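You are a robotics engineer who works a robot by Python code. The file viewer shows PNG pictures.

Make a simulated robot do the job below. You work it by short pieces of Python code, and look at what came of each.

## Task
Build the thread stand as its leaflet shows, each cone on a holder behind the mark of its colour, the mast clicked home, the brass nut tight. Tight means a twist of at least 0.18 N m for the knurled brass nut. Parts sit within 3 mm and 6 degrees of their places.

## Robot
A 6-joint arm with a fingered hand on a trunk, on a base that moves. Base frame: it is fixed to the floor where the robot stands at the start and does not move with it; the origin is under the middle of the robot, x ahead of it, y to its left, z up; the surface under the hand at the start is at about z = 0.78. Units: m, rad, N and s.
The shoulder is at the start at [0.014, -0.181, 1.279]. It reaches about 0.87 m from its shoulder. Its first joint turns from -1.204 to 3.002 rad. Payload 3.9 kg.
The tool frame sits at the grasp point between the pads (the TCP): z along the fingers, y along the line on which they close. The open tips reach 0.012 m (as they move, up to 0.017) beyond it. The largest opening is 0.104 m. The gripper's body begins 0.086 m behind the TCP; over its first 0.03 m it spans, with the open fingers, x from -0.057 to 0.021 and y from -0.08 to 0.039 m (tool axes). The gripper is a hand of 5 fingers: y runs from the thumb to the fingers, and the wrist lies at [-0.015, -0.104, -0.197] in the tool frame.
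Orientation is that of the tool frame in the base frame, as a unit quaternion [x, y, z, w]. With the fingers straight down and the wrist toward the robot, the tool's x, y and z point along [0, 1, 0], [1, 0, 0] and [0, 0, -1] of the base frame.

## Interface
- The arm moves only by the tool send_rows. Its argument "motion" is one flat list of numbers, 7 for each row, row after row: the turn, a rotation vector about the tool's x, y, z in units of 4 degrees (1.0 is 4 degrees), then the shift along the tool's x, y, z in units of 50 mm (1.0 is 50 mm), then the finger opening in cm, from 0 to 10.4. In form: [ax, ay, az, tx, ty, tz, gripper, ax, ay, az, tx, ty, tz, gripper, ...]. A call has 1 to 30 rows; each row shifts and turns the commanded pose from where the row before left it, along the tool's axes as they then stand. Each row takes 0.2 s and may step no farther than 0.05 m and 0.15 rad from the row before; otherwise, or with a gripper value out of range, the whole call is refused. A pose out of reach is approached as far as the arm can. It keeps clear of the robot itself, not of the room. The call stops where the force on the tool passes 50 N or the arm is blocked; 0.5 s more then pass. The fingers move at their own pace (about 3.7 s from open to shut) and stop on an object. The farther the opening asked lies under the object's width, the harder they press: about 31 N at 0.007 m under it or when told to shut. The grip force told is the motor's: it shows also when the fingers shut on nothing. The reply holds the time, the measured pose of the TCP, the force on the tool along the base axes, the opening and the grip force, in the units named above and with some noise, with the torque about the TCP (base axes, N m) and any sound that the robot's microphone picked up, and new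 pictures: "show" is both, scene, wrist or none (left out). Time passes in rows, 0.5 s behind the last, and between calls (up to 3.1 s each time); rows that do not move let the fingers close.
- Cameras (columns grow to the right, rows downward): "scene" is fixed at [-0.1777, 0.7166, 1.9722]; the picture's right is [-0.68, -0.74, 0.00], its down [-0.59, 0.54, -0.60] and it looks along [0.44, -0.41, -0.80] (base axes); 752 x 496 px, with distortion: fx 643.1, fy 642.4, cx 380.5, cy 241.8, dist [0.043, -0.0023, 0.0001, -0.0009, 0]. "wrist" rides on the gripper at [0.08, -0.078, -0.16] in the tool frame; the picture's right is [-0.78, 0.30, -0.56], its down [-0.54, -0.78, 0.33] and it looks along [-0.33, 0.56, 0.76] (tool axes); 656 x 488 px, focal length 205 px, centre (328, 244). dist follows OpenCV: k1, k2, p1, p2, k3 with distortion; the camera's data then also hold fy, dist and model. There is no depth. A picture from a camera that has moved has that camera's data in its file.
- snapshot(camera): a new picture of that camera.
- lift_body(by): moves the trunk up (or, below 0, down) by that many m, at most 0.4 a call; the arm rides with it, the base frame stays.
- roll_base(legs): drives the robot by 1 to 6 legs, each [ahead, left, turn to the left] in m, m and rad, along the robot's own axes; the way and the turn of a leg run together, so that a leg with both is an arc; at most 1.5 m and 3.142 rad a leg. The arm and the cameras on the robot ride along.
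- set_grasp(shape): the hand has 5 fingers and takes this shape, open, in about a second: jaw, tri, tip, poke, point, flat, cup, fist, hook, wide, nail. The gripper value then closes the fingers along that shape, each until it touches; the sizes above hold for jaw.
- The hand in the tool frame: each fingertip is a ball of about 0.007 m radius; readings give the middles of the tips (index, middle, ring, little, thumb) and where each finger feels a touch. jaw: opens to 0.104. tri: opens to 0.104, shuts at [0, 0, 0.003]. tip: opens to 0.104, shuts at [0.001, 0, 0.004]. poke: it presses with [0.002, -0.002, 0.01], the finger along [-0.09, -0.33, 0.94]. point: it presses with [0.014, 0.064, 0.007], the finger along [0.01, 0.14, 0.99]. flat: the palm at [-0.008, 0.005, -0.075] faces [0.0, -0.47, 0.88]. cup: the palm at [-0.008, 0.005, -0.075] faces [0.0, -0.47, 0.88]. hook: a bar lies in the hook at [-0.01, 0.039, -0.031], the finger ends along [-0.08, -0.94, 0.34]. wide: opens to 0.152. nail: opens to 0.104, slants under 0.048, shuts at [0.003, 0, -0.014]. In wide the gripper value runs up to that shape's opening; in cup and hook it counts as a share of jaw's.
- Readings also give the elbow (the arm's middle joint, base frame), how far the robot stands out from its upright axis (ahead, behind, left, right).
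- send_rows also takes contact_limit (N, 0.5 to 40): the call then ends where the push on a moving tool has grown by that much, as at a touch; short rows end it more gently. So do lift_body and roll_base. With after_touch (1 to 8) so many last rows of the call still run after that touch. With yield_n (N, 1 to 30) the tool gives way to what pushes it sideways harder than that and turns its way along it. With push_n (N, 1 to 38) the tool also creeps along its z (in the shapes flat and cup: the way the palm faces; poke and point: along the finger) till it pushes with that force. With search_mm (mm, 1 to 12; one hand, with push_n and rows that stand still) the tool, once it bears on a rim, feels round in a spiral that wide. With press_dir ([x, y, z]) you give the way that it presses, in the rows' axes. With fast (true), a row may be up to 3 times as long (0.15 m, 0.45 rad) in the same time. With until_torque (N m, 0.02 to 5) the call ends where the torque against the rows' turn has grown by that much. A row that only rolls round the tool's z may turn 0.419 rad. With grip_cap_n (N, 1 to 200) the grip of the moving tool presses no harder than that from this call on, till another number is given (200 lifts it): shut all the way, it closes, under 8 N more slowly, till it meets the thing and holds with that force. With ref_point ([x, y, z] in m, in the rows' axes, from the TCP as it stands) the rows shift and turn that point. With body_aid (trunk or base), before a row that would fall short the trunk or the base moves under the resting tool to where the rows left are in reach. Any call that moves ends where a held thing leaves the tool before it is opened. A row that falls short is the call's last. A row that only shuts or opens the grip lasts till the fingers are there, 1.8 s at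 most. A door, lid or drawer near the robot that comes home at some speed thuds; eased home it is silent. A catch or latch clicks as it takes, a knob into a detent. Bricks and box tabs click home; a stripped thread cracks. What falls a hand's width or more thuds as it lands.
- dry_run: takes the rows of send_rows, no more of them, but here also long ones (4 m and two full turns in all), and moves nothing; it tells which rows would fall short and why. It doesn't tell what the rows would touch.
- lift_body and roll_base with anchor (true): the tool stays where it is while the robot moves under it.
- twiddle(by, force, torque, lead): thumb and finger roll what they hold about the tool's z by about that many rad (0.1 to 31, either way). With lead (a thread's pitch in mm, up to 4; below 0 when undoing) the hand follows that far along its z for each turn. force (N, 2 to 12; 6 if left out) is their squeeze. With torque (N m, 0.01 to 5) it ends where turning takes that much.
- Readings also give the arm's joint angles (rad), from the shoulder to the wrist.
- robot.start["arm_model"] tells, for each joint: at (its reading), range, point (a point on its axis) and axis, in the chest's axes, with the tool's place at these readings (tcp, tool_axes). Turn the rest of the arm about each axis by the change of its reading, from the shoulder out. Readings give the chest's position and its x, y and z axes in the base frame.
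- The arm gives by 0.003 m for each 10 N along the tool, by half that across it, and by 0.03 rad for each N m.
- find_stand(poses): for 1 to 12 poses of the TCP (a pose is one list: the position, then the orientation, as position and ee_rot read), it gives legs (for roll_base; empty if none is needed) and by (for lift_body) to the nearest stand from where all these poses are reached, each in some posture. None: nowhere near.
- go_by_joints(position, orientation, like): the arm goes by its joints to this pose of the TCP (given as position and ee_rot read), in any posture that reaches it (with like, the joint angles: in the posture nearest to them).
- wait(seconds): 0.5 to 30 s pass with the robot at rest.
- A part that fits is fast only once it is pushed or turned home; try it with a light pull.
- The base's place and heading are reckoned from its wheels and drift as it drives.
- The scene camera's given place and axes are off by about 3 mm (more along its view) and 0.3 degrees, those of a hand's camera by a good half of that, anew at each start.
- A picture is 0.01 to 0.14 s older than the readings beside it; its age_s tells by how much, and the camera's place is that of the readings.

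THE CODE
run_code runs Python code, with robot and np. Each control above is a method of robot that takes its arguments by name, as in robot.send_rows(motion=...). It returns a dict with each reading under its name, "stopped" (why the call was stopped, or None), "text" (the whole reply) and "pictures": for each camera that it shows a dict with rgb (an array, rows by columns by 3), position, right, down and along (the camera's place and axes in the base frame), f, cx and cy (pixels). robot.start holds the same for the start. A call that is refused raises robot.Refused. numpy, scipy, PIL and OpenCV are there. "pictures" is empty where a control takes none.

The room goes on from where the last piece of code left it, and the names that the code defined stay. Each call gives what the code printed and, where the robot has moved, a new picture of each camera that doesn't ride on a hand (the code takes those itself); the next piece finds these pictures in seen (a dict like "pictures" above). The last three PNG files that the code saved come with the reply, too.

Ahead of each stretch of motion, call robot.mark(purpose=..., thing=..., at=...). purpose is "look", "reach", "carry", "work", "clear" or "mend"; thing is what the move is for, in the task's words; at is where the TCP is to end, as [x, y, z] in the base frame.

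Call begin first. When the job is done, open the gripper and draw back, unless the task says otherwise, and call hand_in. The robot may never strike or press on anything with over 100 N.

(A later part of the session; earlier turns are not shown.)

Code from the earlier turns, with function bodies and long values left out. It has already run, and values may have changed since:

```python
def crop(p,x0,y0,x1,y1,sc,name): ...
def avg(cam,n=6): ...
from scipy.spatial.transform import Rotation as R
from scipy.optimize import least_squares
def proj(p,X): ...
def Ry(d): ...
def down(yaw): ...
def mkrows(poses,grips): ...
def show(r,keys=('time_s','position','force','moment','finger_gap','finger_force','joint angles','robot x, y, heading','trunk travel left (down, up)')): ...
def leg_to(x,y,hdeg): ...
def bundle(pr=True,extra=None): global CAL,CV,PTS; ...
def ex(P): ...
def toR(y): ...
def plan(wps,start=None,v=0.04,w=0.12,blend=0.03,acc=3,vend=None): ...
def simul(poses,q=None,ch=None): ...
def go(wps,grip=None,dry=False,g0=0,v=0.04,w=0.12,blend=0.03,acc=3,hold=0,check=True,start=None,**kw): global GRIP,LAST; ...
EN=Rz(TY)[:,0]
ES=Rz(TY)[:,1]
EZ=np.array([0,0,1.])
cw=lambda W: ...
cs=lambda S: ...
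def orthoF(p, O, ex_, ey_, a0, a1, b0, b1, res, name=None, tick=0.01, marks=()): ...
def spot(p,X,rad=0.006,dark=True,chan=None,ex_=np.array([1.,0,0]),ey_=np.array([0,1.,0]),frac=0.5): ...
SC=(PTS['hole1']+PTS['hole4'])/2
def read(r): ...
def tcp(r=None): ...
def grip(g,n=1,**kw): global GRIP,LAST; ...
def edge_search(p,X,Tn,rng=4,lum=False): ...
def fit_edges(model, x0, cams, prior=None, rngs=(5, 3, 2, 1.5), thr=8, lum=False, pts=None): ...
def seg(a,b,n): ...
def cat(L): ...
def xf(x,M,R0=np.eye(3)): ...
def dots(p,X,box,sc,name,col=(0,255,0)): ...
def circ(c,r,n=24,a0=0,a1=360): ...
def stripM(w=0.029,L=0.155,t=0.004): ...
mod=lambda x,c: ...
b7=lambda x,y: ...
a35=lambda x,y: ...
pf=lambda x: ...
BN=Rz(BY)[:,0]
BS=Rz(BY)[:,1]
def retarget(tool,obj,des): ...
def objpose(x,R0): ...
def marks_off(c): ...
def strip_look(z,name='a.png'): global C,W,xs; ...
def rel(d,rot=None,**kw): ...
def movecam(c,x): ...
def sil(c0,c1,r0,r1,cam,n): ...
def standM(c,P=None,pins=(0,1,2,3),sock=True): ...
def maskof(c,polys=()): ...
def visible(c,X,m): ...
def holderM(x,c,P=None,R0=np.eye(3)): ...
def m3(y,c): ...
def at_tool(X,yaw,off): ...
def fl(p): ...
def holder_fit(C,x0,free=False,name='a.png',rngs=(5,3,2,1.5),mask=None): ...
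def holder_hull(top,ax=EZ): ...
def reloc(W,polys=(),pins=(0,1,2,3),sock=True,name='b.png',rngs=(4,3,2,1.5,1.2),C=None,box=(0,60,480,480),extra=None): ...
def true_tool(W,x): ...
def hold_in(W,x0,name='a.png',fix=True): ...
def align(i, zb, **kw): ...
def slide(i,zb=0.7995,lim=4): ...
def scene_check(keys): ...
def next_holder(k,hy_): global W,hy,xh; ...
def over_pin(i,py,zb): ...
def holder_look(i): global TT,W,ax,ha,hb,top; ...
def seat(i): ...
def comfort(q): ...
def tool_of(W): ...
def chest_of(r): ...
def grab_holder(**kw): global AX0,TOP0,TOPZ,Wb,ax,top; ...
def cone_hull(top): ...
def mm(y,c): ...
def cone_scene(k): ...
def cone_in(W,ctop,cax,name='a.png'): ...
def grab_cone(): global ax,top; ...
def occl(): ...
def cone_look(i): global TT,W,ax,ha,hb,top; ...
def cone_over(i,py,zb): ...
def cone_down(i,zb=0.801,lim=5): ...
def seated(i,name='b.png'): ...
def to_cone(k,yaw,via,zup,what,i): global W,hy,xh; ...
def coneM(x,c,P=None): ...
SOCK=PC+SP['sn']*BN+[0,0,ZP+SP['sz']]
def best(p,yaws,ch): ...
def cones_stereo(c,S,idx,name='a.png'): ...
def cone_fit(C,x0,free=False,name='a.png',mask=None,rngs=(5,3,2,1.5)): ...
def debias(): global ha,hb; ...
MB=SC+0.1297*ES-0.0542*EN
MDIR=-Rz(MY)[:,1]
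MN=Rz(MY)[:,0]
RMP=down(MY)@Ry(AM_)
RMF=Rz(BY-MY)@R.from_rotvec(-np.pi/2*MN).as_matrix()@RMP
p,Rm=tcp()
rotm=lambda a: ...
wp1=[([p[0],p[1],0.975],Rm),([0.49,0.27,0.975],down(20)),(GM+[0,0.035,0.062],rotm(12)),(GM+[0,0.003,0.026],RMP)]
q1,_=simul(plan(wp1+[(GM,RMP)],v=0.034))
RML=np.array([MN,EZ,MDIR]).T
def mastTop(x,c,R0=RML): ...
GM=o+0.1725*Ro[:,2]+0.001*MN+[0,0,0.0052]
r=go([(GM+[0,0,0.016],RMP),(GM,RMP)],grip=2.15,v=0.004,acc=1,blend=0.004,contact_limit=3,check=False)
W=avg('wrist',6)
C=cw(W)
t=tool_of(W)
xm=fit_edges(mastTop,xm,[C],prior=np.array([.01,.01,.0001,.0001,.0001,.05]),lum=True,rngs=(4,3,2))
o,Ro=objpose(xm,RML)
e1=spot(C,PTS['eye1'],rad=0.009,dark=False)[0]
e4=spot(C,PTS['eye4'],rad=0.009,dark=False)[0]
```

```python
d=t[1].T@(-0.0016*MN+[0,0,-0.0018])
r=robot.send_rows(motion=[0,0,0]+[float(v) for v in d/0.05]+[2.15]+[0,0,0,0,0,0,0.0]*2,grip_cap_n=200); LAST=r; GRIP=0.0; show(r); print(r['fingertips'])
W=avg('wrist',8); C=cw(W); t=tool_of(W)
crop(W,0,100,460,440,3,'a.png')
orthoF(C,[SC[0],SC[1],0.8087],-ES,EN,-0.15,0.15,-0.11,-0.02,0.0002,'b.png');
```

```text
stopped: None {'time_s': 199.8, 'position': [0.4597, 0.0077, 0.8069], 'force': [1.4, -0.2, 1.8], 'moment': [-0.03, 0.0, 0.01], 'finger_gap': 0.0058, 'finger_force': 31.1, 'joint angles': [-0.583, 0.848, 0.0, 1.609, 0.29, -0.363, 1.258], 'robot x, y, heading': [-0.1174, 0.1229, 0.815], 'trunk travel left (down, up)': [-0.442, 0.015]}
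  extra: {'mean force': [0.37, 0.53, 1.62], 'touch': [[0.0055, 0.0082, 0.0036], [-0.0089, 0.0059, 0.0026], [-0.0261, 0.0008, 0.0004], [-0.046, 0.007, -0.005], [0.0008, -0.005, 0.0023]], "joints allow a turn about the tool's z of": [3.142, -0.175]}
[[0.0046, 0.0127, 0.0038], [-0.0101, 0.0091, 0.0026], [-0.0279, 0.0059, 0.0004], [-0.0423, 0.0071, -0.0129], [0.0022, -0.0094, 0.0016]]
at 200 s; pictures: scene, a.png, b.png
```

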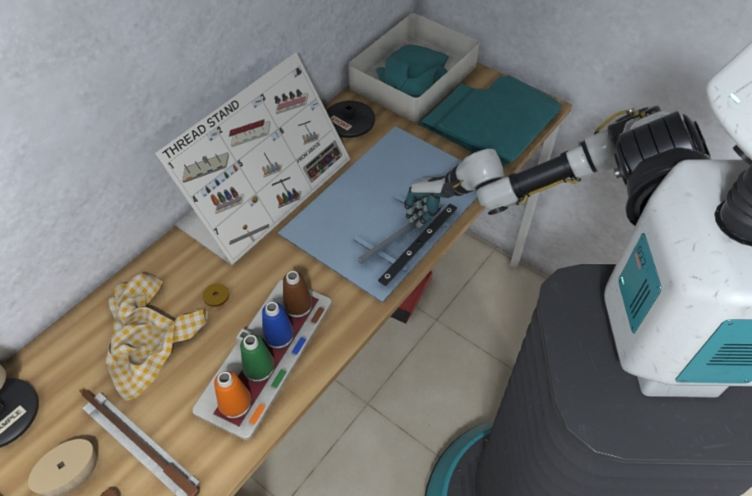

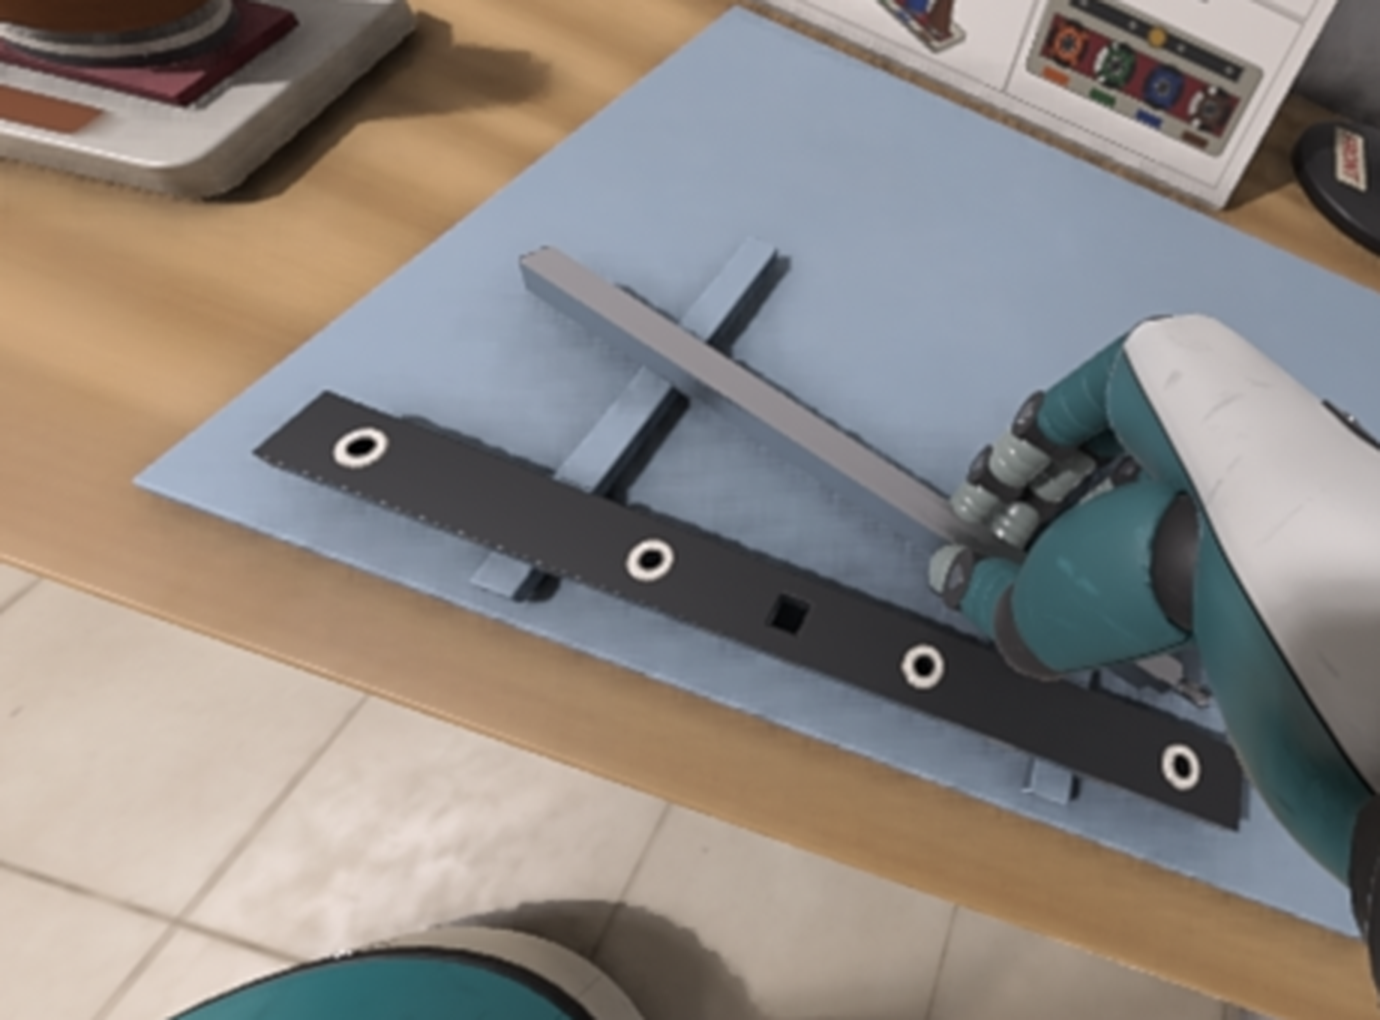

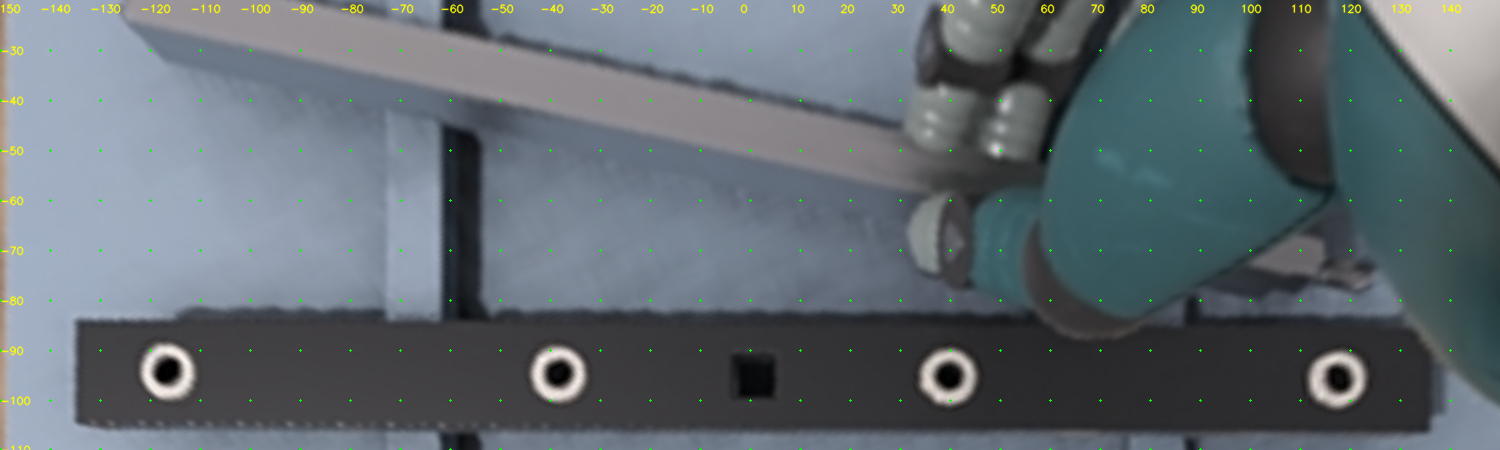

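```python
W15=W; C15=C
def mastM(x,c,R0,z1=0.15,z0=0.004,foot=True,n=40):
    h=0.006; Rm=R.from_rotvec(x[3:6]).as_matrix()@R0; cam=Rm.T@(c['position']-x[:3])
    L=[seg([a*h,b*h,z0],[a*h,b*h,z1],n) for a,b in ((1,1),(-1,1),(-1,-1))]
    if foot: L+=[seg([-0.004,h,0.001],[0.004,h,0.001],8),seg([-h,-0.004,0.001],[-h,0.004,0.001],8)]
    return xf(x,cat(L),R0)
o=SC+0.1255*ES-0.0175*EN; o[2]=0.8027
xm=fit_edges(lambda x,c:mastM(x,c,RML),np.r_[o,0,0,np.radians(-11.7)],[C],prior=np.array([.01,.01,.0003,.002,.02,.05]),rngs=(4,3,2,1.5),thr=4); print(xm[:3],np.degrees(xm[3:]))
dots(C,mastM(xm,C,RML,z1=0.24)[0],(150,160,420,350),5,'a.png')
o,Ro=objpose(xm,RML); MIN_=(t[1].T@(o-t[0]),t[1].T@Ro); print(MIN_)
RMV=np.array([BN,BS,EZ]).T
def mast_tool(foot,Rm=RMV): Rt=Rm@MIN_[1].T; return np.array(foot)-Rt@MIN_[0],Rt
D_=np.array([-0.005,0.22,0])
HF,RF=mast_tool(SOCK+[0,0,0.112]-D_); print(HF,RF)
p,Rm=t
from scipy.spatial.transform import Slerp
sl=Slerp([0,1],R.from_matrix([Rm,RF])); rs=lambda u:sl([u]).as_matrix()[0]
wp2=[(p+[0,0.004,0.024],Rm),(p+[0.005,0.07,0.105],rs(0.22)),(p+[0.01,0.15,0.225],rs(0.63)),(HF,RF)]
go(wp2+[(HF-[0,0,0.155],RF)],v=0.025,w=0.09,dry=True)
for pp,RR in plan(wp2,v=0.04,w=0.14): print((pp+RR@MIN_[0]).round(3),(pp+RR@(MIN_[0]+0.258*MIN_[1][:,2])).round(3))
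```

```text
fit: n 123 med px 0.07
[0.4707 0.1824 0.8029] [ -0.0356   8.2523 -11.0357]
(array([0.1576, 0.0346, 0.0616]), array([[-0.2303,  0.303 , -0.9248],
       [ 0.9707,  0.138 , -0.1965],
       [ 0.0681, -0.943 , -0.3259]]))
[0.4784 0.2702 1.114 ] [[-0.3273  0.8475  0.4179]
 [ 0.1941  0.4931 -0.848 ]
 [-0.9248 -0.1965 -0.3259]]
rows 29 err 0.0001 min [-0.63 -0.17  0.    1.03 -1.31 -1.66 -0.38] max [ 0.54  0.97  0.    2.    0.3  -0.36  1.4 ] dq 0.18 end [ 0.45 -0.13  0.    1.03 -1.31 -1.3   0.03]
every row is in reach
fingertips at the last pose, as now bent (base frame): [[0.489, 0.273, 0.948], [0.49, 0.269, 0.963], [0.493, 0.267, 0.981], [0.493, 0.275, 0.997], [0.471, 0.264, 0.955]]
[0.471 0.182 0.803] [ 0.459 -0.075  0.801]
[0.471 0.184 0.812] [ 0.459 -0.074  0.811]
[0.47  0.19  0.827] [ 0.46  -0.068  0.83 ]
[0.467 0.206 0.834] [ 0.463 -0.051  0.86 ]
[0.464 0.226 0.843] [ 0.468 -0.025  0.9  ]
[0.461 0.241 0.85 ] [ 0.472 -0.001  0.939]
[0.459 0.248 0.855] [0.475 0.02  0.974]
[0.458 0.252 0.86 ] [0.478 0.041 1.007]
[0.457 0.253 0.867] [0.48  0.063 1.04 ]
[0.458 0.253 0.876] [0.481 0.086 1.072]
[0.46  0.252 0.885] [0.482 0.113 1.101]
[0.463 0.255 0.894] [0.483 0.145 1.126]
[0.467 0.259 0.904] [0.483 0.179 1.149]
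[0.473 0.262 0.917] [0.483 0.213 1.17 ]
[0.477 0.264 0.928] [0.483 0.239 1.185]
[0.48  0.265 0.937] [0.482 0.257 1.195]
[0.482 0.266 0.941] [0.482 0.266 1.199]
at 200 s; pictures: scene, a.png
```

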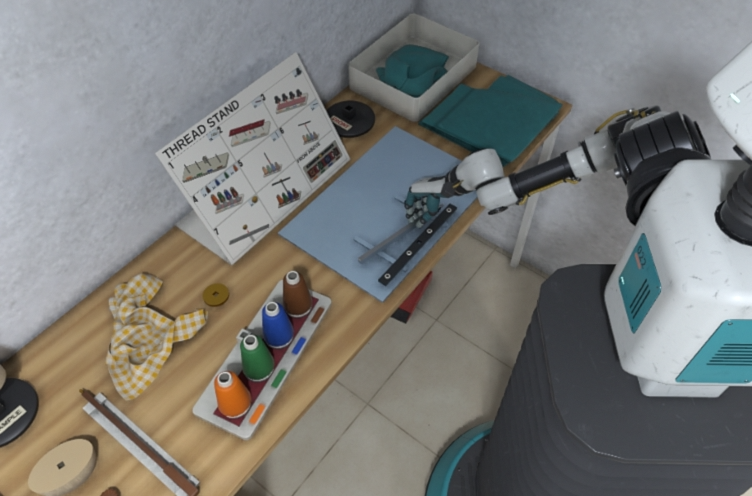

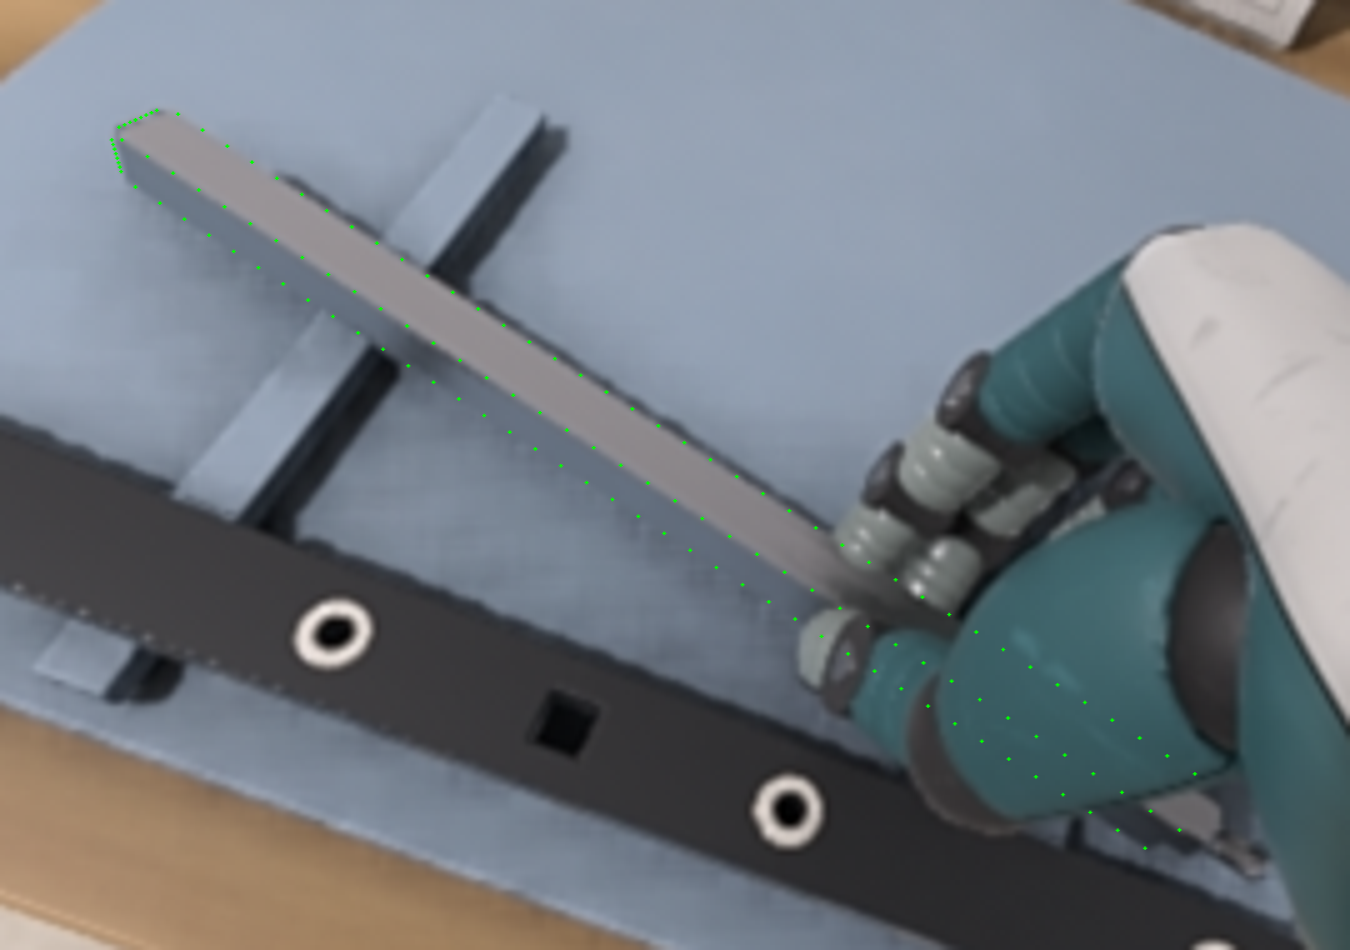

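```python
def mast_in(W,name='a.png',C=None,prior=None,rngs=(5,4,3,2,1.5)):
    global MIN_
    C=C or cw(W); t=tool_of(W); o=t[0]+t[1]@MIN_[0]; Ro=t[1]@MIN_[1]; g=o+0.165*Ro[:,2]
    # parameters: shift of the gripped point and turn about it
    def X(y): return np.r_[g+y[:3]+R.from_rotvec(y[3:6]).as_matrix()@(o-g),y[3:6]]
    y=fit_edges(lambda y,c:mastM(X(y),c,Ro),np.zeros(6),[C],prior=np.array([.0001]*3+[.03]*3) if prior is None else prior,rngs=rngs,thr=4)
    o2,R2=objpose(X(y),Ro); MIN_=(t[1].T@(o2-t[0]),t[1].T@R2)
    print('mast change in hand mm',(Ro.T@y[:3]*1000).round(2),'deg',np.degrees(Ro.T@y[3:]).round(2),'foot',(MIN_[0]*1000).round(1))
    dots(C,mastM(X(y),C,Ro)[0],(130,140,400,330),5,name)
robot.mark(purpose='carry',thing='mast',at=fl(mast_tool(SOCK)[0]))
r=go(wp2[:1],v=0.012,acc=1); print(r['fingertips'])
mast_in(avg('wrist',6))
```

```text
rows 4 err 0.0000 min [-0.64  0.85  0.    1.61  0.24 -0.37  1.25] max [-0.58  0.93  0.    1.66  0.31 -0.36  1.4 ] dq 0.06 end [-0.64  0.93  0.    1.66  0.24 -0.37  1.4 ]
stopped: None {'time_s': 201.1, 'position': [0.4624, 0.012, 0.8291], 'force': [-1.0, 0.6, -0.8], 'moment': [-0.05, 0.05, -0.01], 'finger_gap': 0.0046, 'finger_force': 31.0, 'joint angles': [-0.644, 0.932, 0.0, 1.674, 0.218, -0.375, 1.422], 'robot x, y, heading': [-0.1174, 0.1229, 0.815], 'trunk travel left (down, up)': [-0.442, 0.015]}
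  extra: {'touch': [[0.0071, 0.0066, 0.0039], [-0.0114, 0.0041, 0.0033], [-0.0275, 0.0019, 0.0005], None, [0.0, -0.0064, 0.0031]], "joints allow a turn about the tool's z of": [2.618, -0.175]}
  off target mm [ 0.4 -1.8 -2. ] deg [-0.26  0.02 -0.03]
[[0.0073, 0.0107, 0.0039], [-0.012, 0.0089, 0.0031], [-0.0288, 0.0071, 0.0012], [-0.043, 0.0075, -0.0118], [0.0007, -0.0102, 0.0033]]
fit: n 51 med px 0.59
mast change in hand mm [-4.43 -0.64  0.2 ] deg [ 1.41 -0.07 12.36] foot [159.5  30.5  58. ]
at 201 s; pictures: scene, a.png
```

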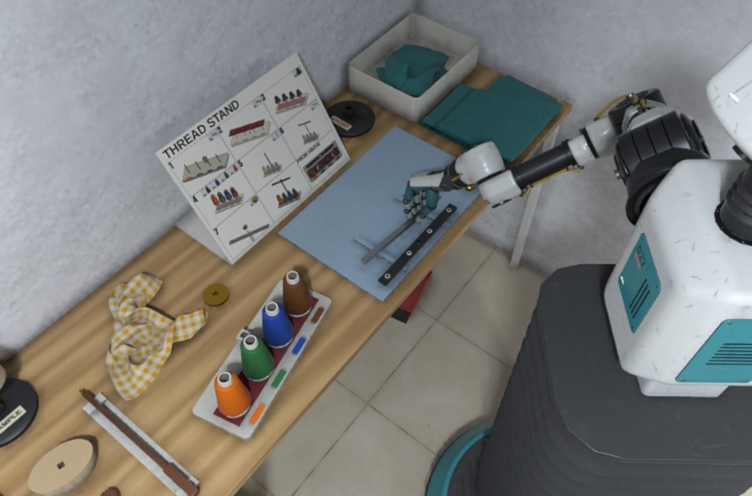

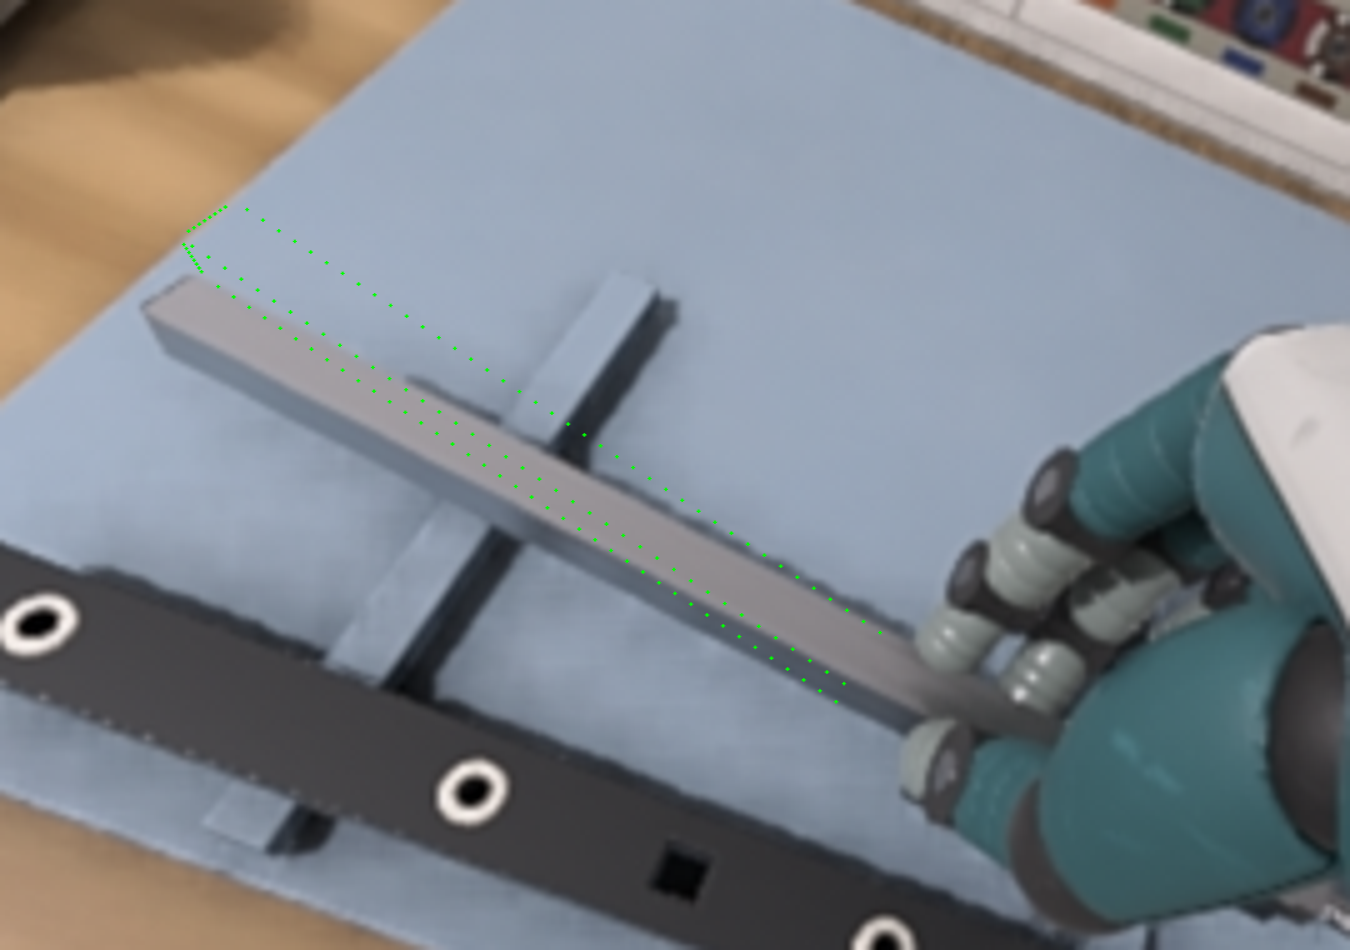

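```python
o15,R15=objpose(xm,RML); t15=tool_of(W15); MIN_=(t15[1].T@(o15-t15[0]),t15[1].T@R15)
def mast_init(W,ip,mp=np.array([[.006,.006,.001],[-.006,.006,.001],[-.006,-.006,.001]]),C=None):
    global MIN_
    C=C or cw(W); t=tool_of(W); o=t[0]+t[1]@MIN_[0]; Ro=t[1]@MIN_[1]; g=o+0.171*Ro[:,2]
    def X(y): return np.r_[g+R.from_rotvec(y).as_matrix()@(o-g),y]
    s=least_squares(lambda y:np.r_[(proj(C,xf(X(y),(mp,mp),Ro)[0])-np.array(ip)).ravel(),y],np.zeros(3))
    o2,R2=objpose(X(s.x),Ro); MIN_=(t[1].T@(o2-t[0]),t[1].T@R2); print('init deg',np.degrees(Ro.T@s.x).round(1),s.fun.round(1))
W=avg('wrist',6); c5=lambda x,y:(130+x/5,140+y/5)
mast_init(W,[c5(190,276),c5(142,306),c5(167,353)]); mast_in(W,rngs=(2.5,2,1.5))
t=tool_of(W); o=t[0]+t[1]@MIN_[0]; Ro=t[1]@MIN_[1]; print(o,Ro)
for k in LAST['touch']:
    if k: print((MIN_[1].T@(np.array(k)-MIN_[0])*1000).round(1))
S=avg('scene',5); dots(cs(S),mastM(np.r_[o,0,0,0],cs(S),Ro,n=14)[0],(340,170,470,300),8,'b.png');
```

```text
init deg [-2.3  5.7  5.9] [ 0.8 -0.6 -0.4  0.7 -0.3 -0.1 -0.  -0.1  0.1]
fit: n 141 med px 0.10
mast change in hand mm [-1.56 -0.05 -0.08] deg [ 0.33 -0.37 -0.98] foot [158.6  16.8  66.7]
[0.4533 0.1845 0.8197] [[ 0.997   0.0582  0.0502]
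 [ 0.0487  0.0264 -0.9985]
 [-0.0595  0.998   0.0235]]
[  6.2   5.  164.1]
[  5.9  -1.1 181.8]
[  5.5  -4.2 198. ]
[ -5.9   2.5 172.3]
at 201 s; pictures: a.png, b.png
```

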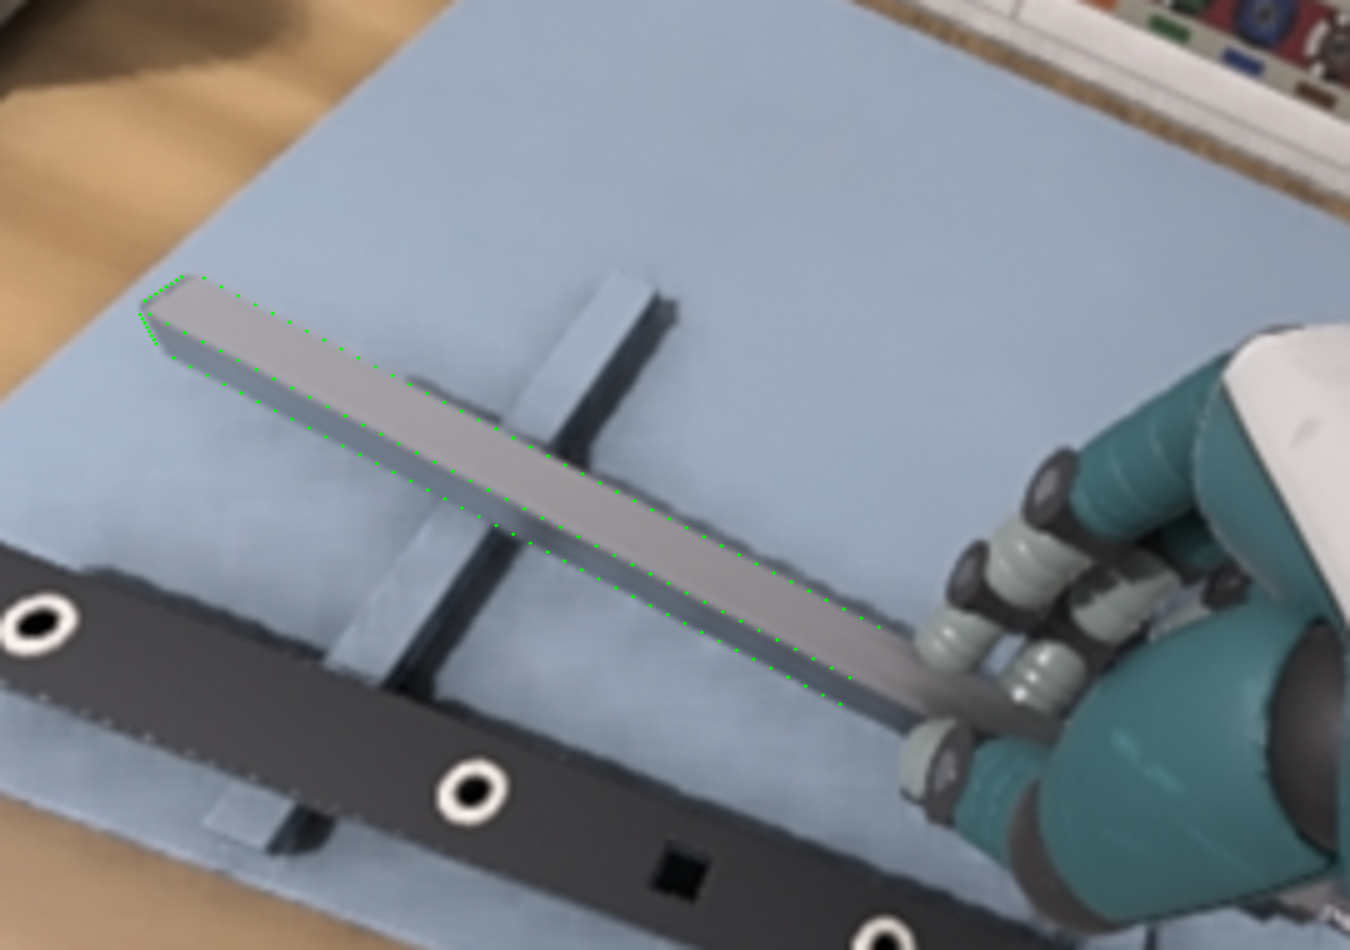

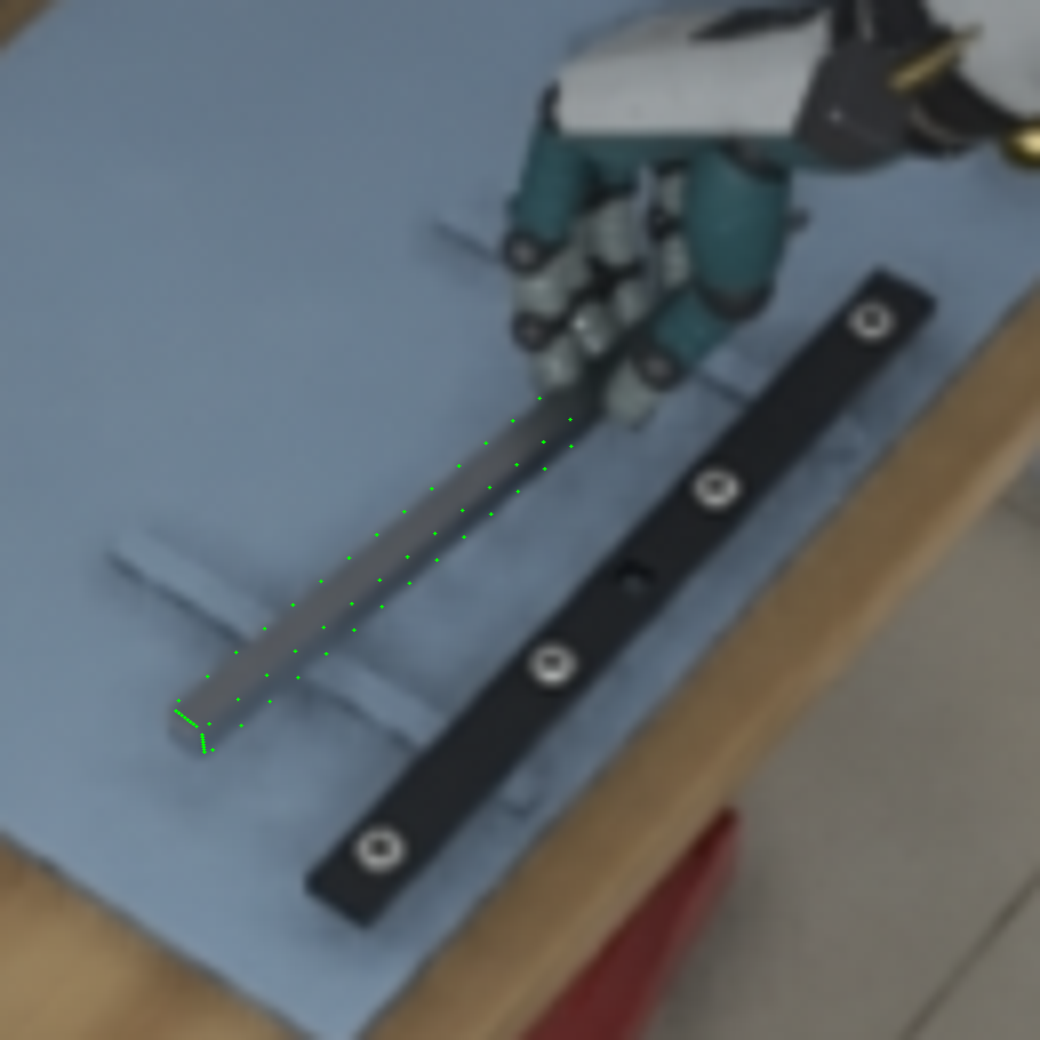

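```python
HF,RF=mast_tool(SOCK+[0,0,0.112]-D_); p,Rm=tcp()
sl=Slerp([0,1],R.from_matrix([Rm,RF]))
wp2=[(p+[0.005,0.066,0.081],rs(0.22)),(p+[0.01,0.146,0.201],rs(0.63)),(HF,RF)]
go(wp2+[(HF-[0,0,0.155],RF)],v=0.03,w=0.1,dry=True)
r=go(wp2,v=0.022,w=0.08,acc=4,hold=1); assert r and not r['stopped']
W=avg('wrist',6); mast_in(W)
t=tool_of(W); o=t[0]+t[1]@MIN_[0]; Ro=t[1]@MIN_[1]; print(o,np.degrees(R.from_matrix(RMV.T@Ro).as_rotvec()))
crop(W,0,0,656,488,2,'b.png')
```

```text
rows 25 err 0.0001 min [-0.64 -0.17  0.    0.96 -1.35 -1.65 -0.23] max [ 0.56  0.96  0.    2.    0.23 -0.38  1.42] dq 0.21 end [ 0.48 -0.13  0.    0.96 -1.35 -1.34  0.19]
every row is in reach
fingertips at the last pose, as now bent (base frame): [[0.489, 0.275, 0.95], [0.491, 0.27, 0.968], [0.492, 0.266, 0.984], [0.491, 0.273, 1.003], [0.47, 0.265, 0.958]]
rows 25 err 0.0001 min [-0.64 -0.17  0.    1.31 -1.31 -1.65 -0.25] max [ 0.58  0.96  0.    2.    0.23 -0.38  1.42] dq 0.16 end [ 0.58 -0.17  0.    1.31 -1.31 -1.48 -0.25]
stopped: None {'time_s': 207.1, 'position': [0.4811, 0.2725, 1.1139], 'force': [-0.3, -0.6, -1.2], 'moment': [-0.01, -0.03, -0.01], 'finger_gap': 0.0042, 'finger_force': 30.9, 'joint angles': [0.588, -0.176, 0.0, 1.316, -1.321, -1.484, -0.25], 'robot x, y, heading': [-0.1174, 0.1229, 0.815], 'trunk travel left (down, up)': [-0.442, 0.015]}
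  extra: {'touch': [[0.0052, 0.006, 0.004], [-0.0101, 0.0047, 0.0036], [-0.0272, 0.0013, -0.0003], [-0.0413, 0.0008, -0.0129], [-0.0013, -0.0063, 0.003]], "joints allow a turn about the tool's z of": [1.396, -1.222]}
  off target mm [-0.7  3.4 -0.9] deg [ 0.03 -0.13 -0.3 ]
fit: n 139 med px 0.10
mast change in hand mm [ 0.63 -0.21  0.01] deg [-0.98 -2.5  -1.74] foot [156.4  24.4  69.8]
[0.49   0.269  0.9407] [-0.9997 -2.6332 -2.0388]
at 207 s; pictures: scene, a.png, b.png
```

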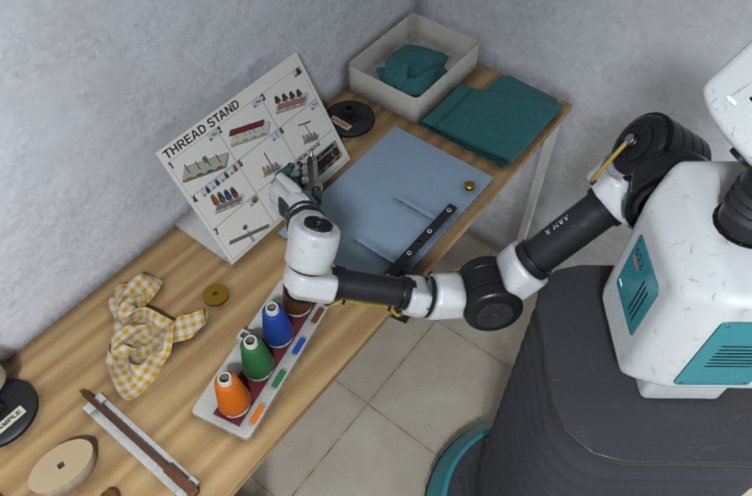

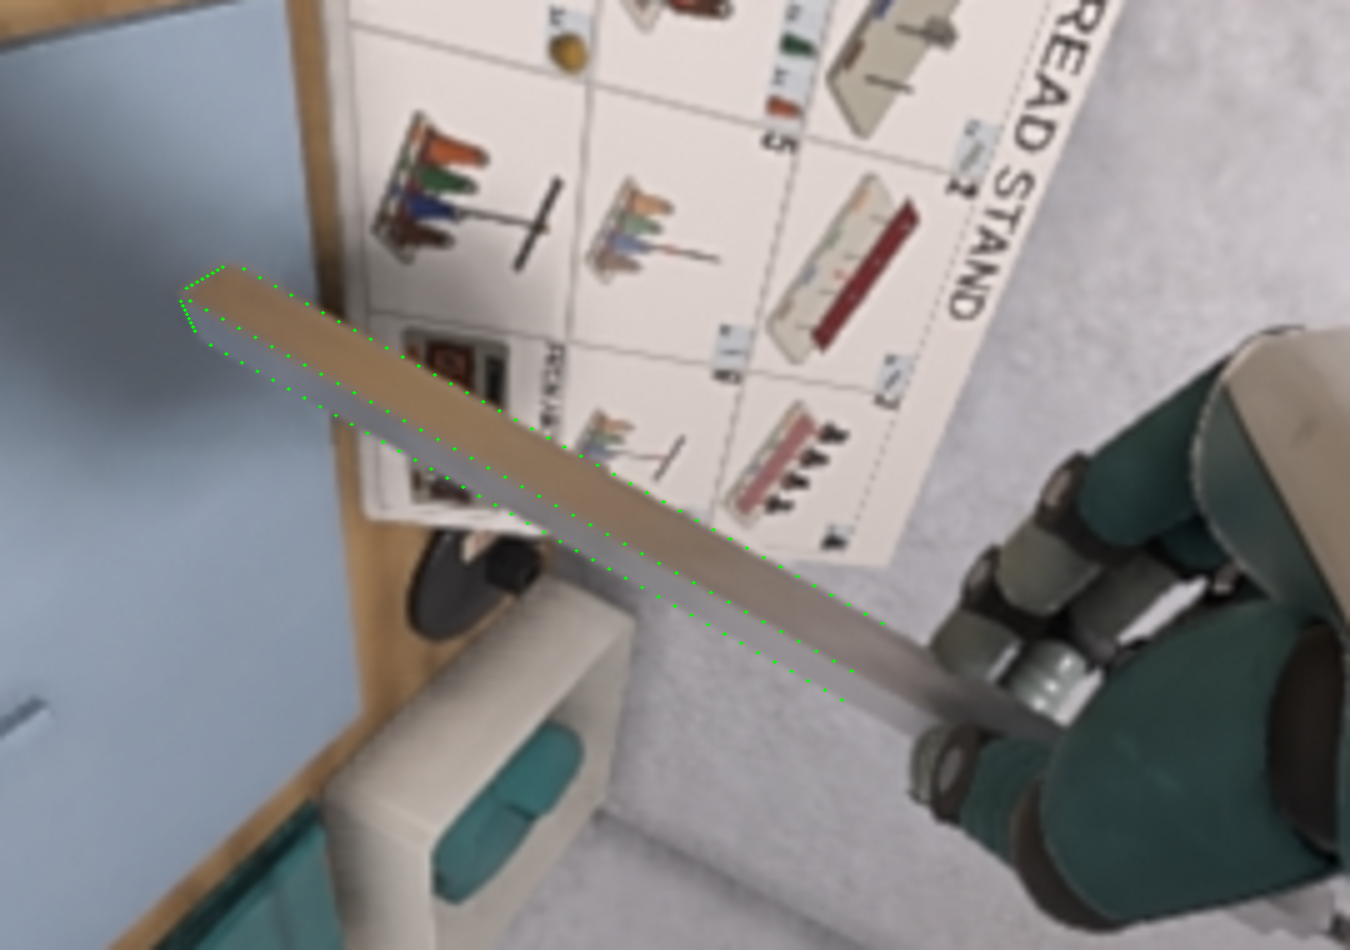

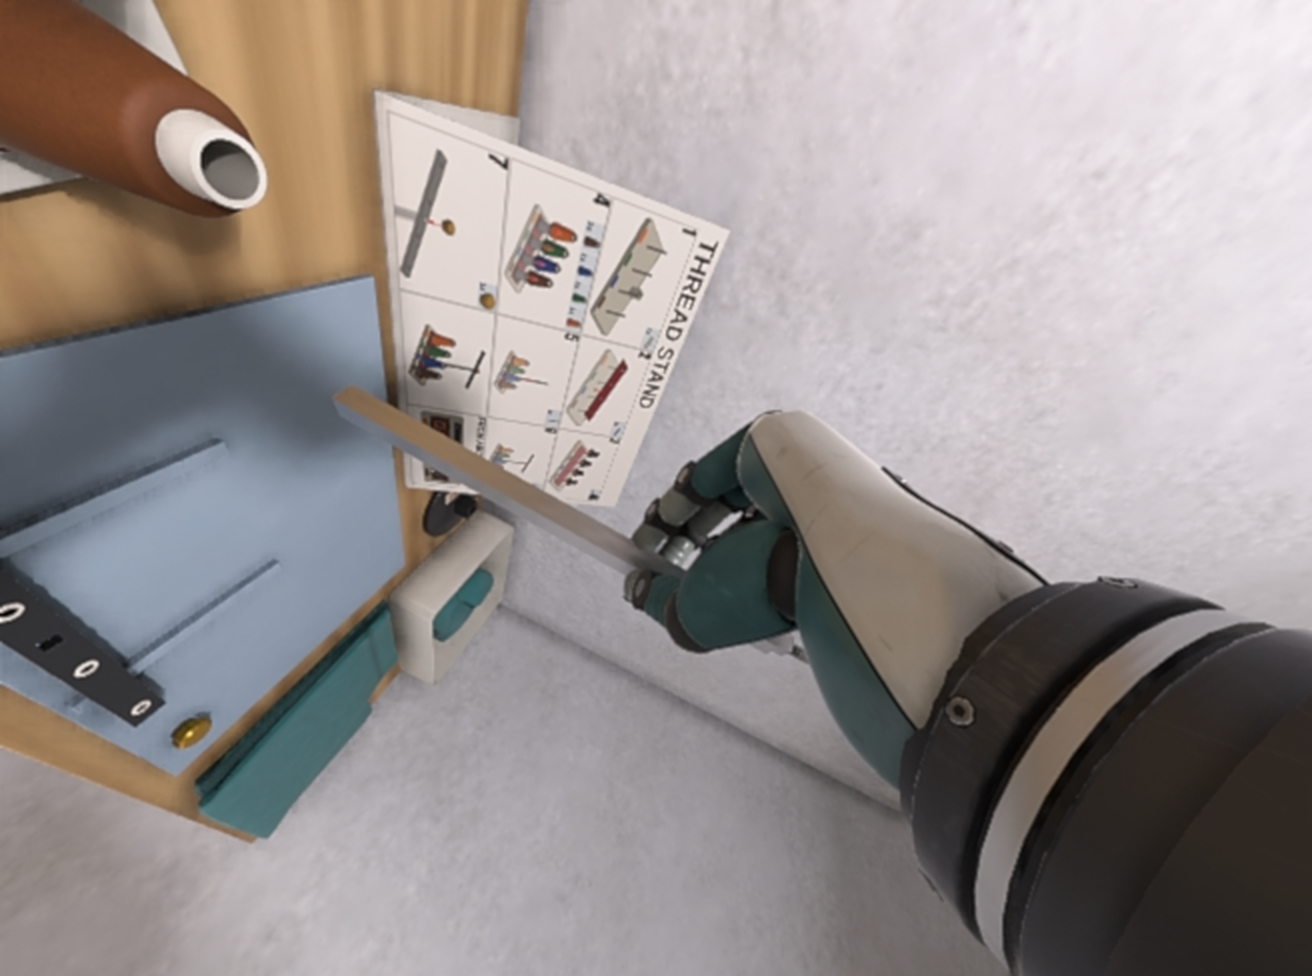

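```python
XC=list(LAST['robot x, y, heading'])
r=robot.roll_base(legs=[leg_to(XC[0]-0.005,XC[1]+0.218,np.degrees(XC[2]))]); LAST=r; show(r)
CUR=4; CAL['st'][4]=np.array([0.001,0.002,0])
W=avg('wrist',8); mast_in(W)
def mast_hull(t):
    o=t[0]+t[1]@MIN_[0]; Ro=t[1]@MIN_[1]
    return np.array([o+Ro@[a*.006,b*.006,z] for a in (1,-1) for b in (1,-1) for z in (0,0.24)])
c,x=reloc(W,occl()+[mast_hull(tool_of(W))],pins=(),rngs=(6,5,4,3,2,1.5,1.2),box=(0,0,480,420))
TT=true_tool(W,x); o=TT[0]+TT[1]@MIN_[0]; Ro=TT[1]@MIN_[1]
print('foot - socket (n,s,z)',(RMV.T@(o-SOCK)*1000).round(1),np.degrees(R.from_matrix(RMV.T@Ro).as_rotvec()).round(2))
```

```text
stopped: None {'time_s': 209.5, 'position': [0.4677, 0.4923, 1.1138], 'force': [0.4, -0.4, -1.3], 'moment': [0.04, -0.02, -0.02], 'finger_gap': 0.0042, 'finger_force': 31.0, 'joint angles': [0.586, -0.178, 0.0, 1.319, -1.321, -1.484, -0.25], 'robot x, y, heading': [-0.1234, 0.3417, 0.82], 'trunk travel left (down, up)': [-0.442, 0.015]}
  extra: {'touch': [[0.0058, 0.0064, 0.0044], [-0.0105, 0.0048, 0.003], [-0.0254, 0.0021, 0.0006], [-0.0421, -0.0001, -0.0121], [-0.0008, -0.0059, 0.0034]]}
fit: n 141 med px 0.10
mast change in hand mm [ 0. -0.  0.] deg [-0.08  0.29  0.56] foot [156.4  23.5  70. ]
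reloc mm/mrad [  7.4   1.6  -0.5 -11.5  14.1  -1.7] n 63 med 0.10
foot - socket (n,s,z) [  6.8   1.8 109.2] [-1.42 -1.3  -1.42]
at 209 s; pictures: scene, a.png, b.png
```

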